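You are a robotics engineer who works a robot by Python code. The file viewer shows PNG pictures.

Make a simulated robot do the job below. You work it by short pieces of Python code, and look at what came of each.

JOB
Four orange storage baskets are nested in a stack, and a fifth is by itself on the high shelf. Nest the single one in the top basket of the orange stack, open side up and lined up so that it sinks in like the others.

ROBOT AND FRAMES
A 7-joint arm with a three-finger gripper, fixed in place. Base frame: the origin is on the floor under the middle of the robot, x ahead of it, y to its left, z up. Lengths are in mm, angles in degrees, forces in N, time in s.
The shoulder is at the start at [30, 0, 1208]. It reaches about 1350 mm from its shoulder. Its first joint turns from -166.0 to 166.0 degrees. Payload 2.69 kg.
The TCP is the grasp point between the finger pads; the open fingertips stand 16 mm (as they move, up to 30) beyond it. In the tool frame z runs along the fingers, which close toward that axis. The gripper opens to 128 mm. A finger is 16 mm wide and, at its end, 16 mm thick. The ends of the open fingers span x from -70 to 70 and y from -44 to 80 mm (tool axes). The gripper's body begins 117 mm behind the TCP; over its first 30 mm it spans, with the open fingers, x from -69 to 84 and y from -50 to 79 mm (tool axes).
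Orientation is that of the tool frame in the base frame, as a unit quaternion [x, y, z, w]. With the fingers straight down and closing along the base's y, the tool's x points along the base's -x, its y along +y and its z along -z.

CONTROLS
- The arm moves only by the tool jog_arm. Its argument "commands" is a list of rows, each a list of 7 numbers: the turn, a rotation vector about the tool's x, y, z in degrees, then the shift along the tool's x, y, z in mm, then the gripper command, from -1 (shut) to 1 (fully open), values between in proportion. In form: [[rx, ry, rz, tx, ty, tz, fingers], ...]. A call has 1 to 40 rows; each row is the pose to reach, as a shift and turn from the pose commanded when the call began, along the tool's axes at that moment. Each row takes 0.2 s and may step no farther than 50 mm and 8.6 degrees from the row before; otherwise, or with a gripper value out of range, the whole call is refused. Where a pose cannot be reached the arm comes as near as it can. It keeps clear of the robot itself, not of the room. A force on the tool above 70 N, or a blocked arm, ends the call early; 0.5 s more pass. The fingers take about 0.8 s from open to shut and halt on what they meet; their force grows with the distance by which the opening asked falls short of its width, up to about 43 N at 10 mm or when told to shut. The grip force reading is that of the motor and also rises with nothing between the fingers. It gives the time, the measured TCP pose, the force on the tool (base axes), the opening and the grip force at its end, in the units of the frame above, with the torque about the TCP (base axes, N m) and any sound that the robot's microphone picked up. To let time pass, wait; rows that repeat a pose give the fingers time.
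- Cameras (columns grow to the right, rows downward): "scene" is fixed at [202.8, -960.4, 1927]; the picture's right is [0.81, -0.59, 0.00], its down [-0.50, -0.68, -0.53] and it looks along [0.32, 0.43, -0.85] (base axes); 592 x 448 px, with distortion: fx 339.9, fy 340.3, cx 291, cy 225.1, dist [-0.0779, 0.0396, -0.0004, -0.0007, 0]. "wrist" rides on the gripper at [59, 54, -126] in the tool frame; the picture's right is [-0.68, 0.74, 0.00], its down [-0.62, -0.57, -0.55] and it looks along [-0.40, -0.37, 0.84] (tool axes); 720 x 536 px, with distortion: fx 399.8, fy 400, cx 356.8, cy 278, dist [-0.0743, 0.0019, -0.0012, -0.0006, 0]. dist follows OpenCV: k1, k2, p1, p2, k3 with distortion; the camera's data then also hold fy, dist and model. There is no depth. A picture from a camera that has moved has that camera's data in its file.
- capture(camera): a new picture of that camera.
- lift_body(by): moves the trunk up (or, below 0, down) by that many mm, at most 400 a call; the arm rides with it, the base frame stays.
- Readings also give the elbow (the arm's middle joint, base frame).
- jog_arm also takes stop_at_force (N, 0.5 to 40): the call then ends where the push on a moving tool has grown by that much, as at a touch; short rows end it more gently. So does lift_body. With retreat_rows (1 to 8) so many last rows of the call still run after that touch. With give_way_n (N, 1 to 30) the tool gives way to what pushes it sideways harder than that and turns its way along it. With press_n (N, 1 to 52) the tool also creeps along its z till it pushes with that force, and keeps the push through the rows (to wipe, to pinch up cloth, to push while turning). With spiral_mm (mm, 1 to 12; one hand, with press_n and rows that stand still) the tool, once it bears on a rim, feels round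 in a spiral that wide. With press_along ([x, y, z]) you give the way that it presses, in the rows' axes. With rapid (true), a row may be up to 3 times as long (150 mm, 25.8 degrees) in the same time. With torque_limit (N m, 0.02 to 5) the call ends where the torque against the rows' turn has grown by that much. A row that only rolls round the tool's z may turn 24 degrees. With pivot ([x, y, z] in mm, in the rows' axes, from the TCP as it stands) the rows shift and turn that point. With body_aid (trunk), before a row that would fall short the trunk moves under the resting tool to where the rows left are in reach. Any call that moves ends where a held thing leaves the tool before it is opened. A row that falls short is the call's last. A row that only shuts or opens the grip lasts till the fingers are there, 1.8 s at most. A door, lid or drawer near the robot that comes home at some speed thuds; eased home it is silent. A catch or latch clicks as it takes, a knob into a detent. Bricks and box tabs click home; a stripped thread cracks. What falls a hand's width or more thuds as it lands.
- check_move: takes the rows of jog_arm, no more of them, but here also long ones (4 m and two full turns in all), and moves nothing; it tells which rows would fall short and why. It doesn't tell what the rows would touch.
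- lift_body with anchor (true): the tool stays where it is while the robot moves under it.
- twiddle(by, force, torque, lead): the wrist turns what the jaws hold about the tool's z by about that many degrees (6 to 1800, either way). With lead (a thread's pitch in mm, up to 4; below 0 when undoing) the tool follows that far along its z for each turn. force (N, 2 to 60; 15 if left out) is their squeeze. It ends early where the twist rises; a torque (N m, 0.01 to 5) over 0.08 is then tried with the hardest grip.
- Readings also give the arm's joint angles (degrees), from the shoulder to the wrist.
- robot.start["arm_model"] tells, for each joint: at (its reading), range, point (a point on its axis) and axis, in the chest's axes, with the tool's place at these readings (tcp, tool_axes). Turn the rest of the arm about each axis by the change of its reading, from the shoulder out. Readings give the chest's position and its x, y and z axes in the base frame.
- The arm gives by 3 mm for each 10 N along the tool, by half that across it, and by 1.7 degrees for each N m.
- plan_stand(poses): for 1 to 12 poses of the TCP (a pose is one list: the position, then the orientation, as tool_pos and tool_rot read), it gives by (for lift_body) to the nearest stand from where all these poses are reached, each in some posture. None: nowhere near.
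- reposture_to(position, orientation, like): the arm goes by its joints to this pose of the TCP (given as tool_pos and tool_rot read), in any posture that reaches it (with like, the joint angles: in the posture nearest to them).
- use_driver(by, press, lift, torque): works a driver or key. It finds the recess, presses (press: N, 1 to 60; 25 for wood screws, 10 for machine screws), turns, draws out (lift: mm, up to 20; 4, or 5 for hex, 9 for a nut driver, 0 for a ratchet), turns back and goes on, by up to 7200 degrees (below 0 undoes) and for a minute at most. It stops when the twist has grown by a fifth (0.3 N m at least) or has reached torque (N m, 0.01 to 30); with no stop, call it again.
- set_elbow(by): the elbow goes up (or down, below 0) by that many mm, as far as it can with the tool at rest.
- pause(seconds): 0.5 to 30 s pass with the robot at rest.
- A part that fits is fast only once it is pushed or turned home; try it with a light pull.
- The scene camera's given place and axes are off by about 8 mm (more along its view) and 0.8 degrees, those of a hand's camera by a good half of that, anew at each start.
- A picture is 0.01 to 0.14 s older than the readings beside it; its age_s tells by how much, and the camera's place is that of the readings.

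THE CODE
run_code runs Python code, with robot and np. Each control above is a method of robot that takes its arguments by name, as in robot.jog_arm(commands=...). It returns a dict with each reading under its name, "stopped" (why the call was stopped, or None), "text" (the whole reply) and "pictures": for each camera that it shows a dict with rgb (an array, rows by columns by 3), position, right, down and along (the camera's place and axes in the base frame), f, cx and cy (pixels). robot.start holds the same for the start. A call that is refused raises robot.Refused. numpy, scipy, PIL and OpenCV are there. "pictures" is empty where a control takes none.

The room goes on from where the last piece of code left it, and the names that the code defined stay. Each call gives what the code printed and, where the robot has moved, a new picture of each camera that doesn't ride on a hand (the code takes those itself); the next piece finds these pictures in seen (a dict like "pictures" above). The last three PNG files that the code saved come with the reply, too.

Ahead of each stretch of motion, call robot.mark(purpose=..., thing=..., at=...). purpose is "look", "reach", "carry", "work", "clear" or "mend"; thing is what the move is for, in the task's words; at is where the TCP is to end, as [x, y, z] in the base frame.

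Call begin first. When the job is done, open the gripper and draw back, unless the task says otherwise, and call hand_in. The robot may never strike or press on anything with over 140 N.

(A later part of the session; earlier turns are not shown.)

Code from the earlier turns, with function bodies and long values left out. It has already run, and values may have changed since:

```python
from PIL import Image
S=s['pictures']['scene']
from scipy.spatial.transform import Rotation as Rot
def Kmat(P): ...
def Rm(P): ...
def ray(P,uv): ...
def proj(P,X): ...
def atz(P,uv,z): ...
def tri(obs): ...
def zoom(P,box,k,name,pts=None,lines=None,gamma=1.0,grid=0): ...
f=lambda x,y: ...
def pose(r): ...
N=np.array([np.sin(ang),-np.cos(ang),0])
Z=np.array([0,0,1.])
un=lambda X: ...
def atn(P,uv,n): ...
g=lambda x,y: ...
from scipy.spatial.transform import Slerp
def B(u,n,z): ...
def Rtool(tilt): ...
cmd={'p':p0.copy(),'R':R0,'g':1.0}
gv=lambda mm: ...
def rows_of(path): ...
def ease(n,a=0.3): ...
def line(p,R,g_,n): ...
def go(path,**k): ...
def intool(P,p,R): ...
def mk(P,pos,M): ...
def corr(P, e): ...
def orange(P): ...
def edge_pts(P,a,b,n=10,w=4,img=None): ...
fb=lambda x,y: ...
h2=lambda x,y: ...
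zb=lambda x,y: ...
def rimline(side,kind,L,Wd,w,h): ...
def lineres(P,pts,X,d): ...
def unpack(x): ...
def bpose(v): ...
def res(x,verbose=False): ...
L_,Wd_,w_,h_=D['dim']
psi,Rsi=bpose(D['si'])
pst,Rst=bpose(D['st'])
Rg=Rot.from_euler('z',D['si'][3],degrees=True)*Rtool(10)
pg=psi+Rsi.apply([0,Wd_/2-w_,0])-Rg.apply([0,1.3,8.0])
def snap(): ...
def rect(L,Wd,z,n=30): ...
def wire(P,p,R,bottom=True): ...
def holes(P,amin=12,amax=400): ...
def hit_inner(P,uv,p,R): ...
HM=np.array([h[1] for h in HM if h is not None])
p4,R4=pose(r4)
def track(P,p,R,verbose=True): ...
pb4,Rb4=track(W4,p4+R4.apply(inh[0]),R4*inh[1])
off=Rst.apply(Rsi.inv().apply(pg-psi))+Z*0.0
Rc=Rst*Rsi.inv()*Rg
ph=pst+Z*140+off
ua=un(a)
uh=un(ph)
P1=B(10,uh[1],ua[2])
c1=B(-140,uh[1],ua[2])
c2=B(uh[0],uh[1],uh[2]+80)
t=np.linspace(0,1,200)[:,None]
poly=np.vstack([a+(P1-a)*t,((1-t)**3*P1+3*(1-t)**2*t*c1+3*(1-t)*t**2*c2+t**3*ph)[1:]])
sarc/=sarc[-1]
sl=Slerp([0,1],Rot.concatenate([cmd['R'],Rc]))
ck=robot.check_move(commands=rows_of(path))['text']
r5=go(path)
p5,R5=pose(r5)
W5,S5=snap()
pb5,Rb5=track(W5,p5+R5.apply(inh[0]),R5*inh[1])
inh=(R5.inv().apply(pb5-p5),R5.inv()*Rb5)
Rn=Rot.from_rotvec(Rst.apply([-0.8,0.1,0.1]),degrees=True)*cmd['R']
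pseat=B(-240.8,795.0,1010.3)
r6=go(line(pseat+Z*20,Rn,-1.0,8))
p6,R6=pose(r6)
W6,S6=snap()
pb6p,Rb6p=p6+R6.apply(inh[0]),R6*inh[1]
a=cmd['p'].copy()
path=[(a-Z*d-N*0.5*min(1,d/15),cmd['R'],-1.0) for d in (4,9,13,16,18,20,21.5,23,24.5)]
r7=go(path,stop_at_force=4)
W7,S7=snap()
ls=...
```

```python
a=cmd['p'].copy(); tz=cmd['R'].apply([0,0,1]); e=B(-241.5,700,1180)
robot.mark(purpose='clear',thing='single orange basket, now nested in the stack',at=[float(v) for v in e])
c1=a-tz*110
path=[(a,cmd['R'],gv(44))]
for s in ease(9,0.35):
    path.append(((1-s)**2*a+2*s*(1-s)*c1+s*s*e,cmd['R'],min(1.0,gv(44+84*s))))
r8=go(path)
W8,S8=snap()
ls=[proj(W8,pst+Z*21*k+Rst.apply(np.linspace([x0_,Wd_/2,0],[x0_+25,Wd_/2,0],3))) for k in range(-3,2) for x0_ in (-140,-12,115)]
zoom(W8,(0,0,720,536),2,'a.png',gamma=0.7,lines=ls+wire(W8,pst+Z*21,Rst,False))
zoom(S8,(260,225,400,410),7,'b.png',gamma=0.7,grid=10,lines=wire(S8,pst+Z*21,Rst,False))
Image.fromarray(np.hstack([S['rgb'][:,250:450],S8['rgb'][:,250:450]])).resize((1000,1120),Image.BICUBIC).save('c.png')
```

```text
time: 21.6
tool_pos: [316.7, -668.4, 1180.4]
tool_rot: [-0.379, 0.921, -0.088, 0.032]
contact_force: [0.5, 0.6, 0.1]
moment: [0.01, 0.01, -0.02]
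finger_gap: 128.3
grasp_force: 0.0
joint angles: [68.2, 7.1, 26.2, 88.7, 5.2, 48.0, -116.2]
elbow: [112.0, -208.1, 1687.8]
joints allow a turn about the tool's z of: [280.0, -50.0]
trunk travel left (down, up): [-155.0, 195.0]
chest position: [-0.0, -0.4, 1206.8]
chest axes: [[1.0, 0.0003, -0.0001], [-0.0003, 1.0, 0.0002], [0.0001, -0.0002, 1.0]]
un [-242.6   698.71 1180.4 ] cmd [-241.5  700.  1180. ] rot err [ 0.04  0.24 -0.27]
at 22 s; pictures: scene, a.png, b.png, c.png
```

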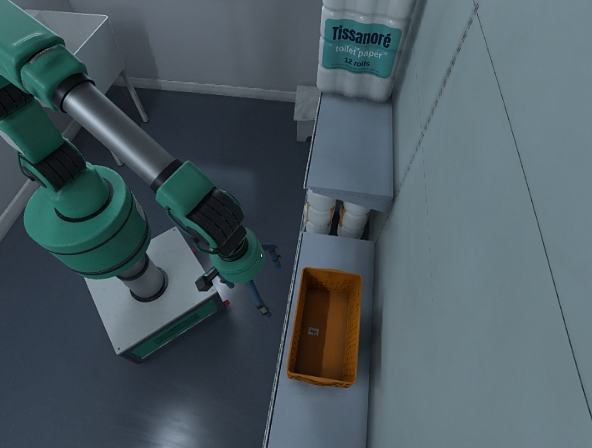

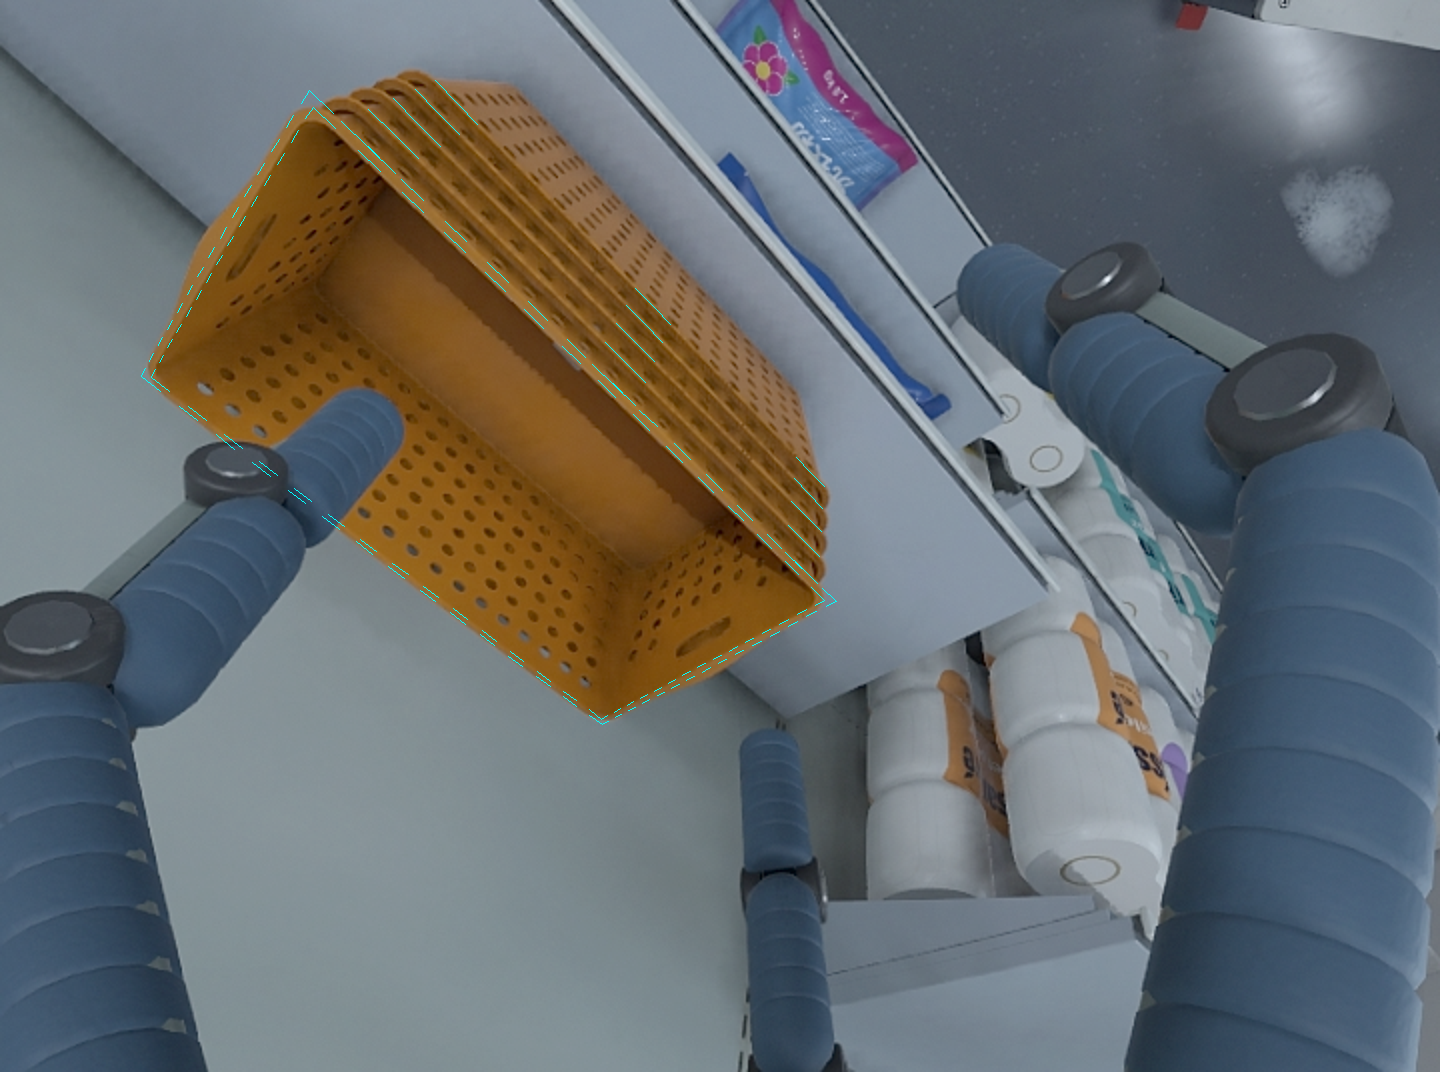

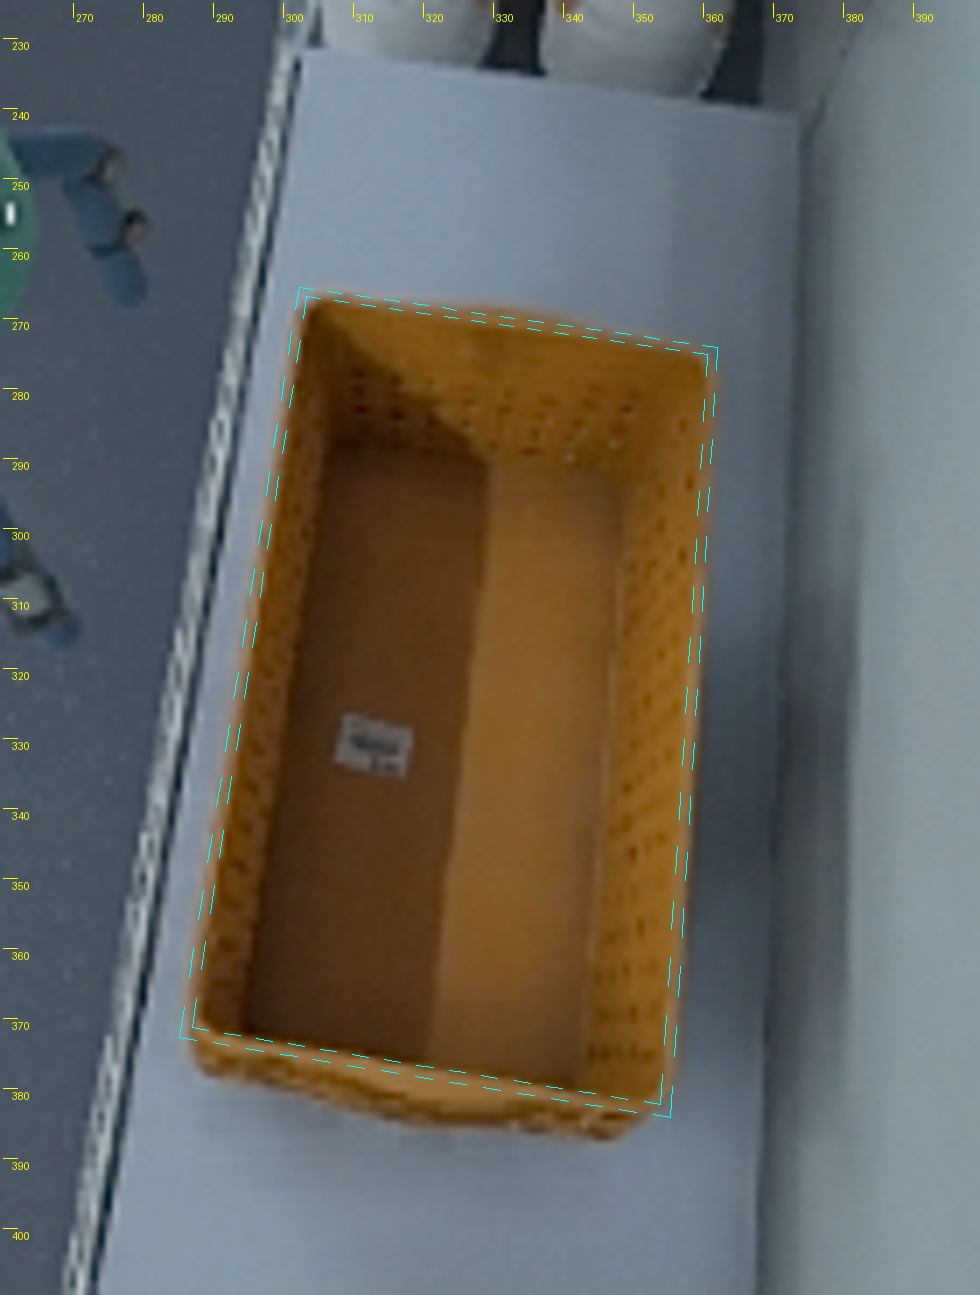

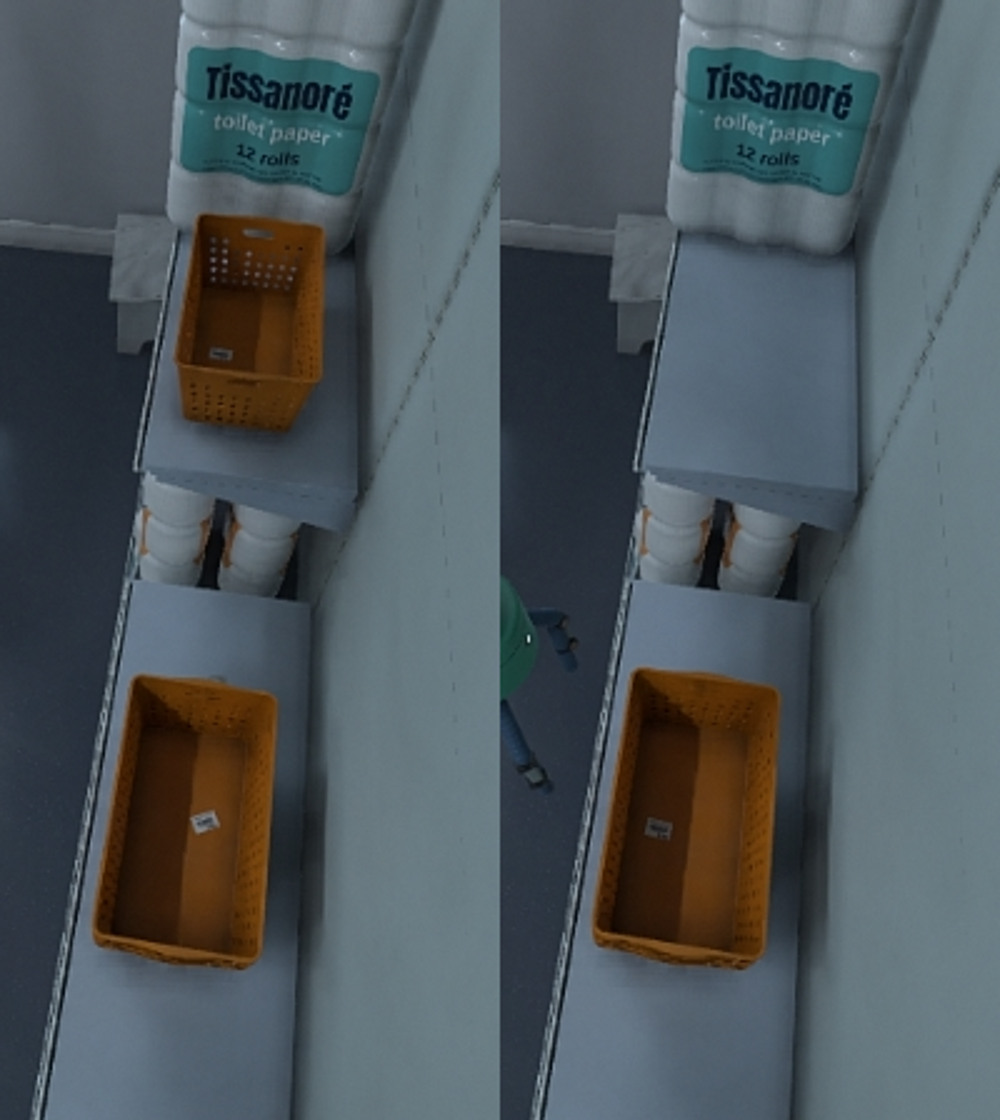

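Request:
hand_in()

```text
Handed in.
```

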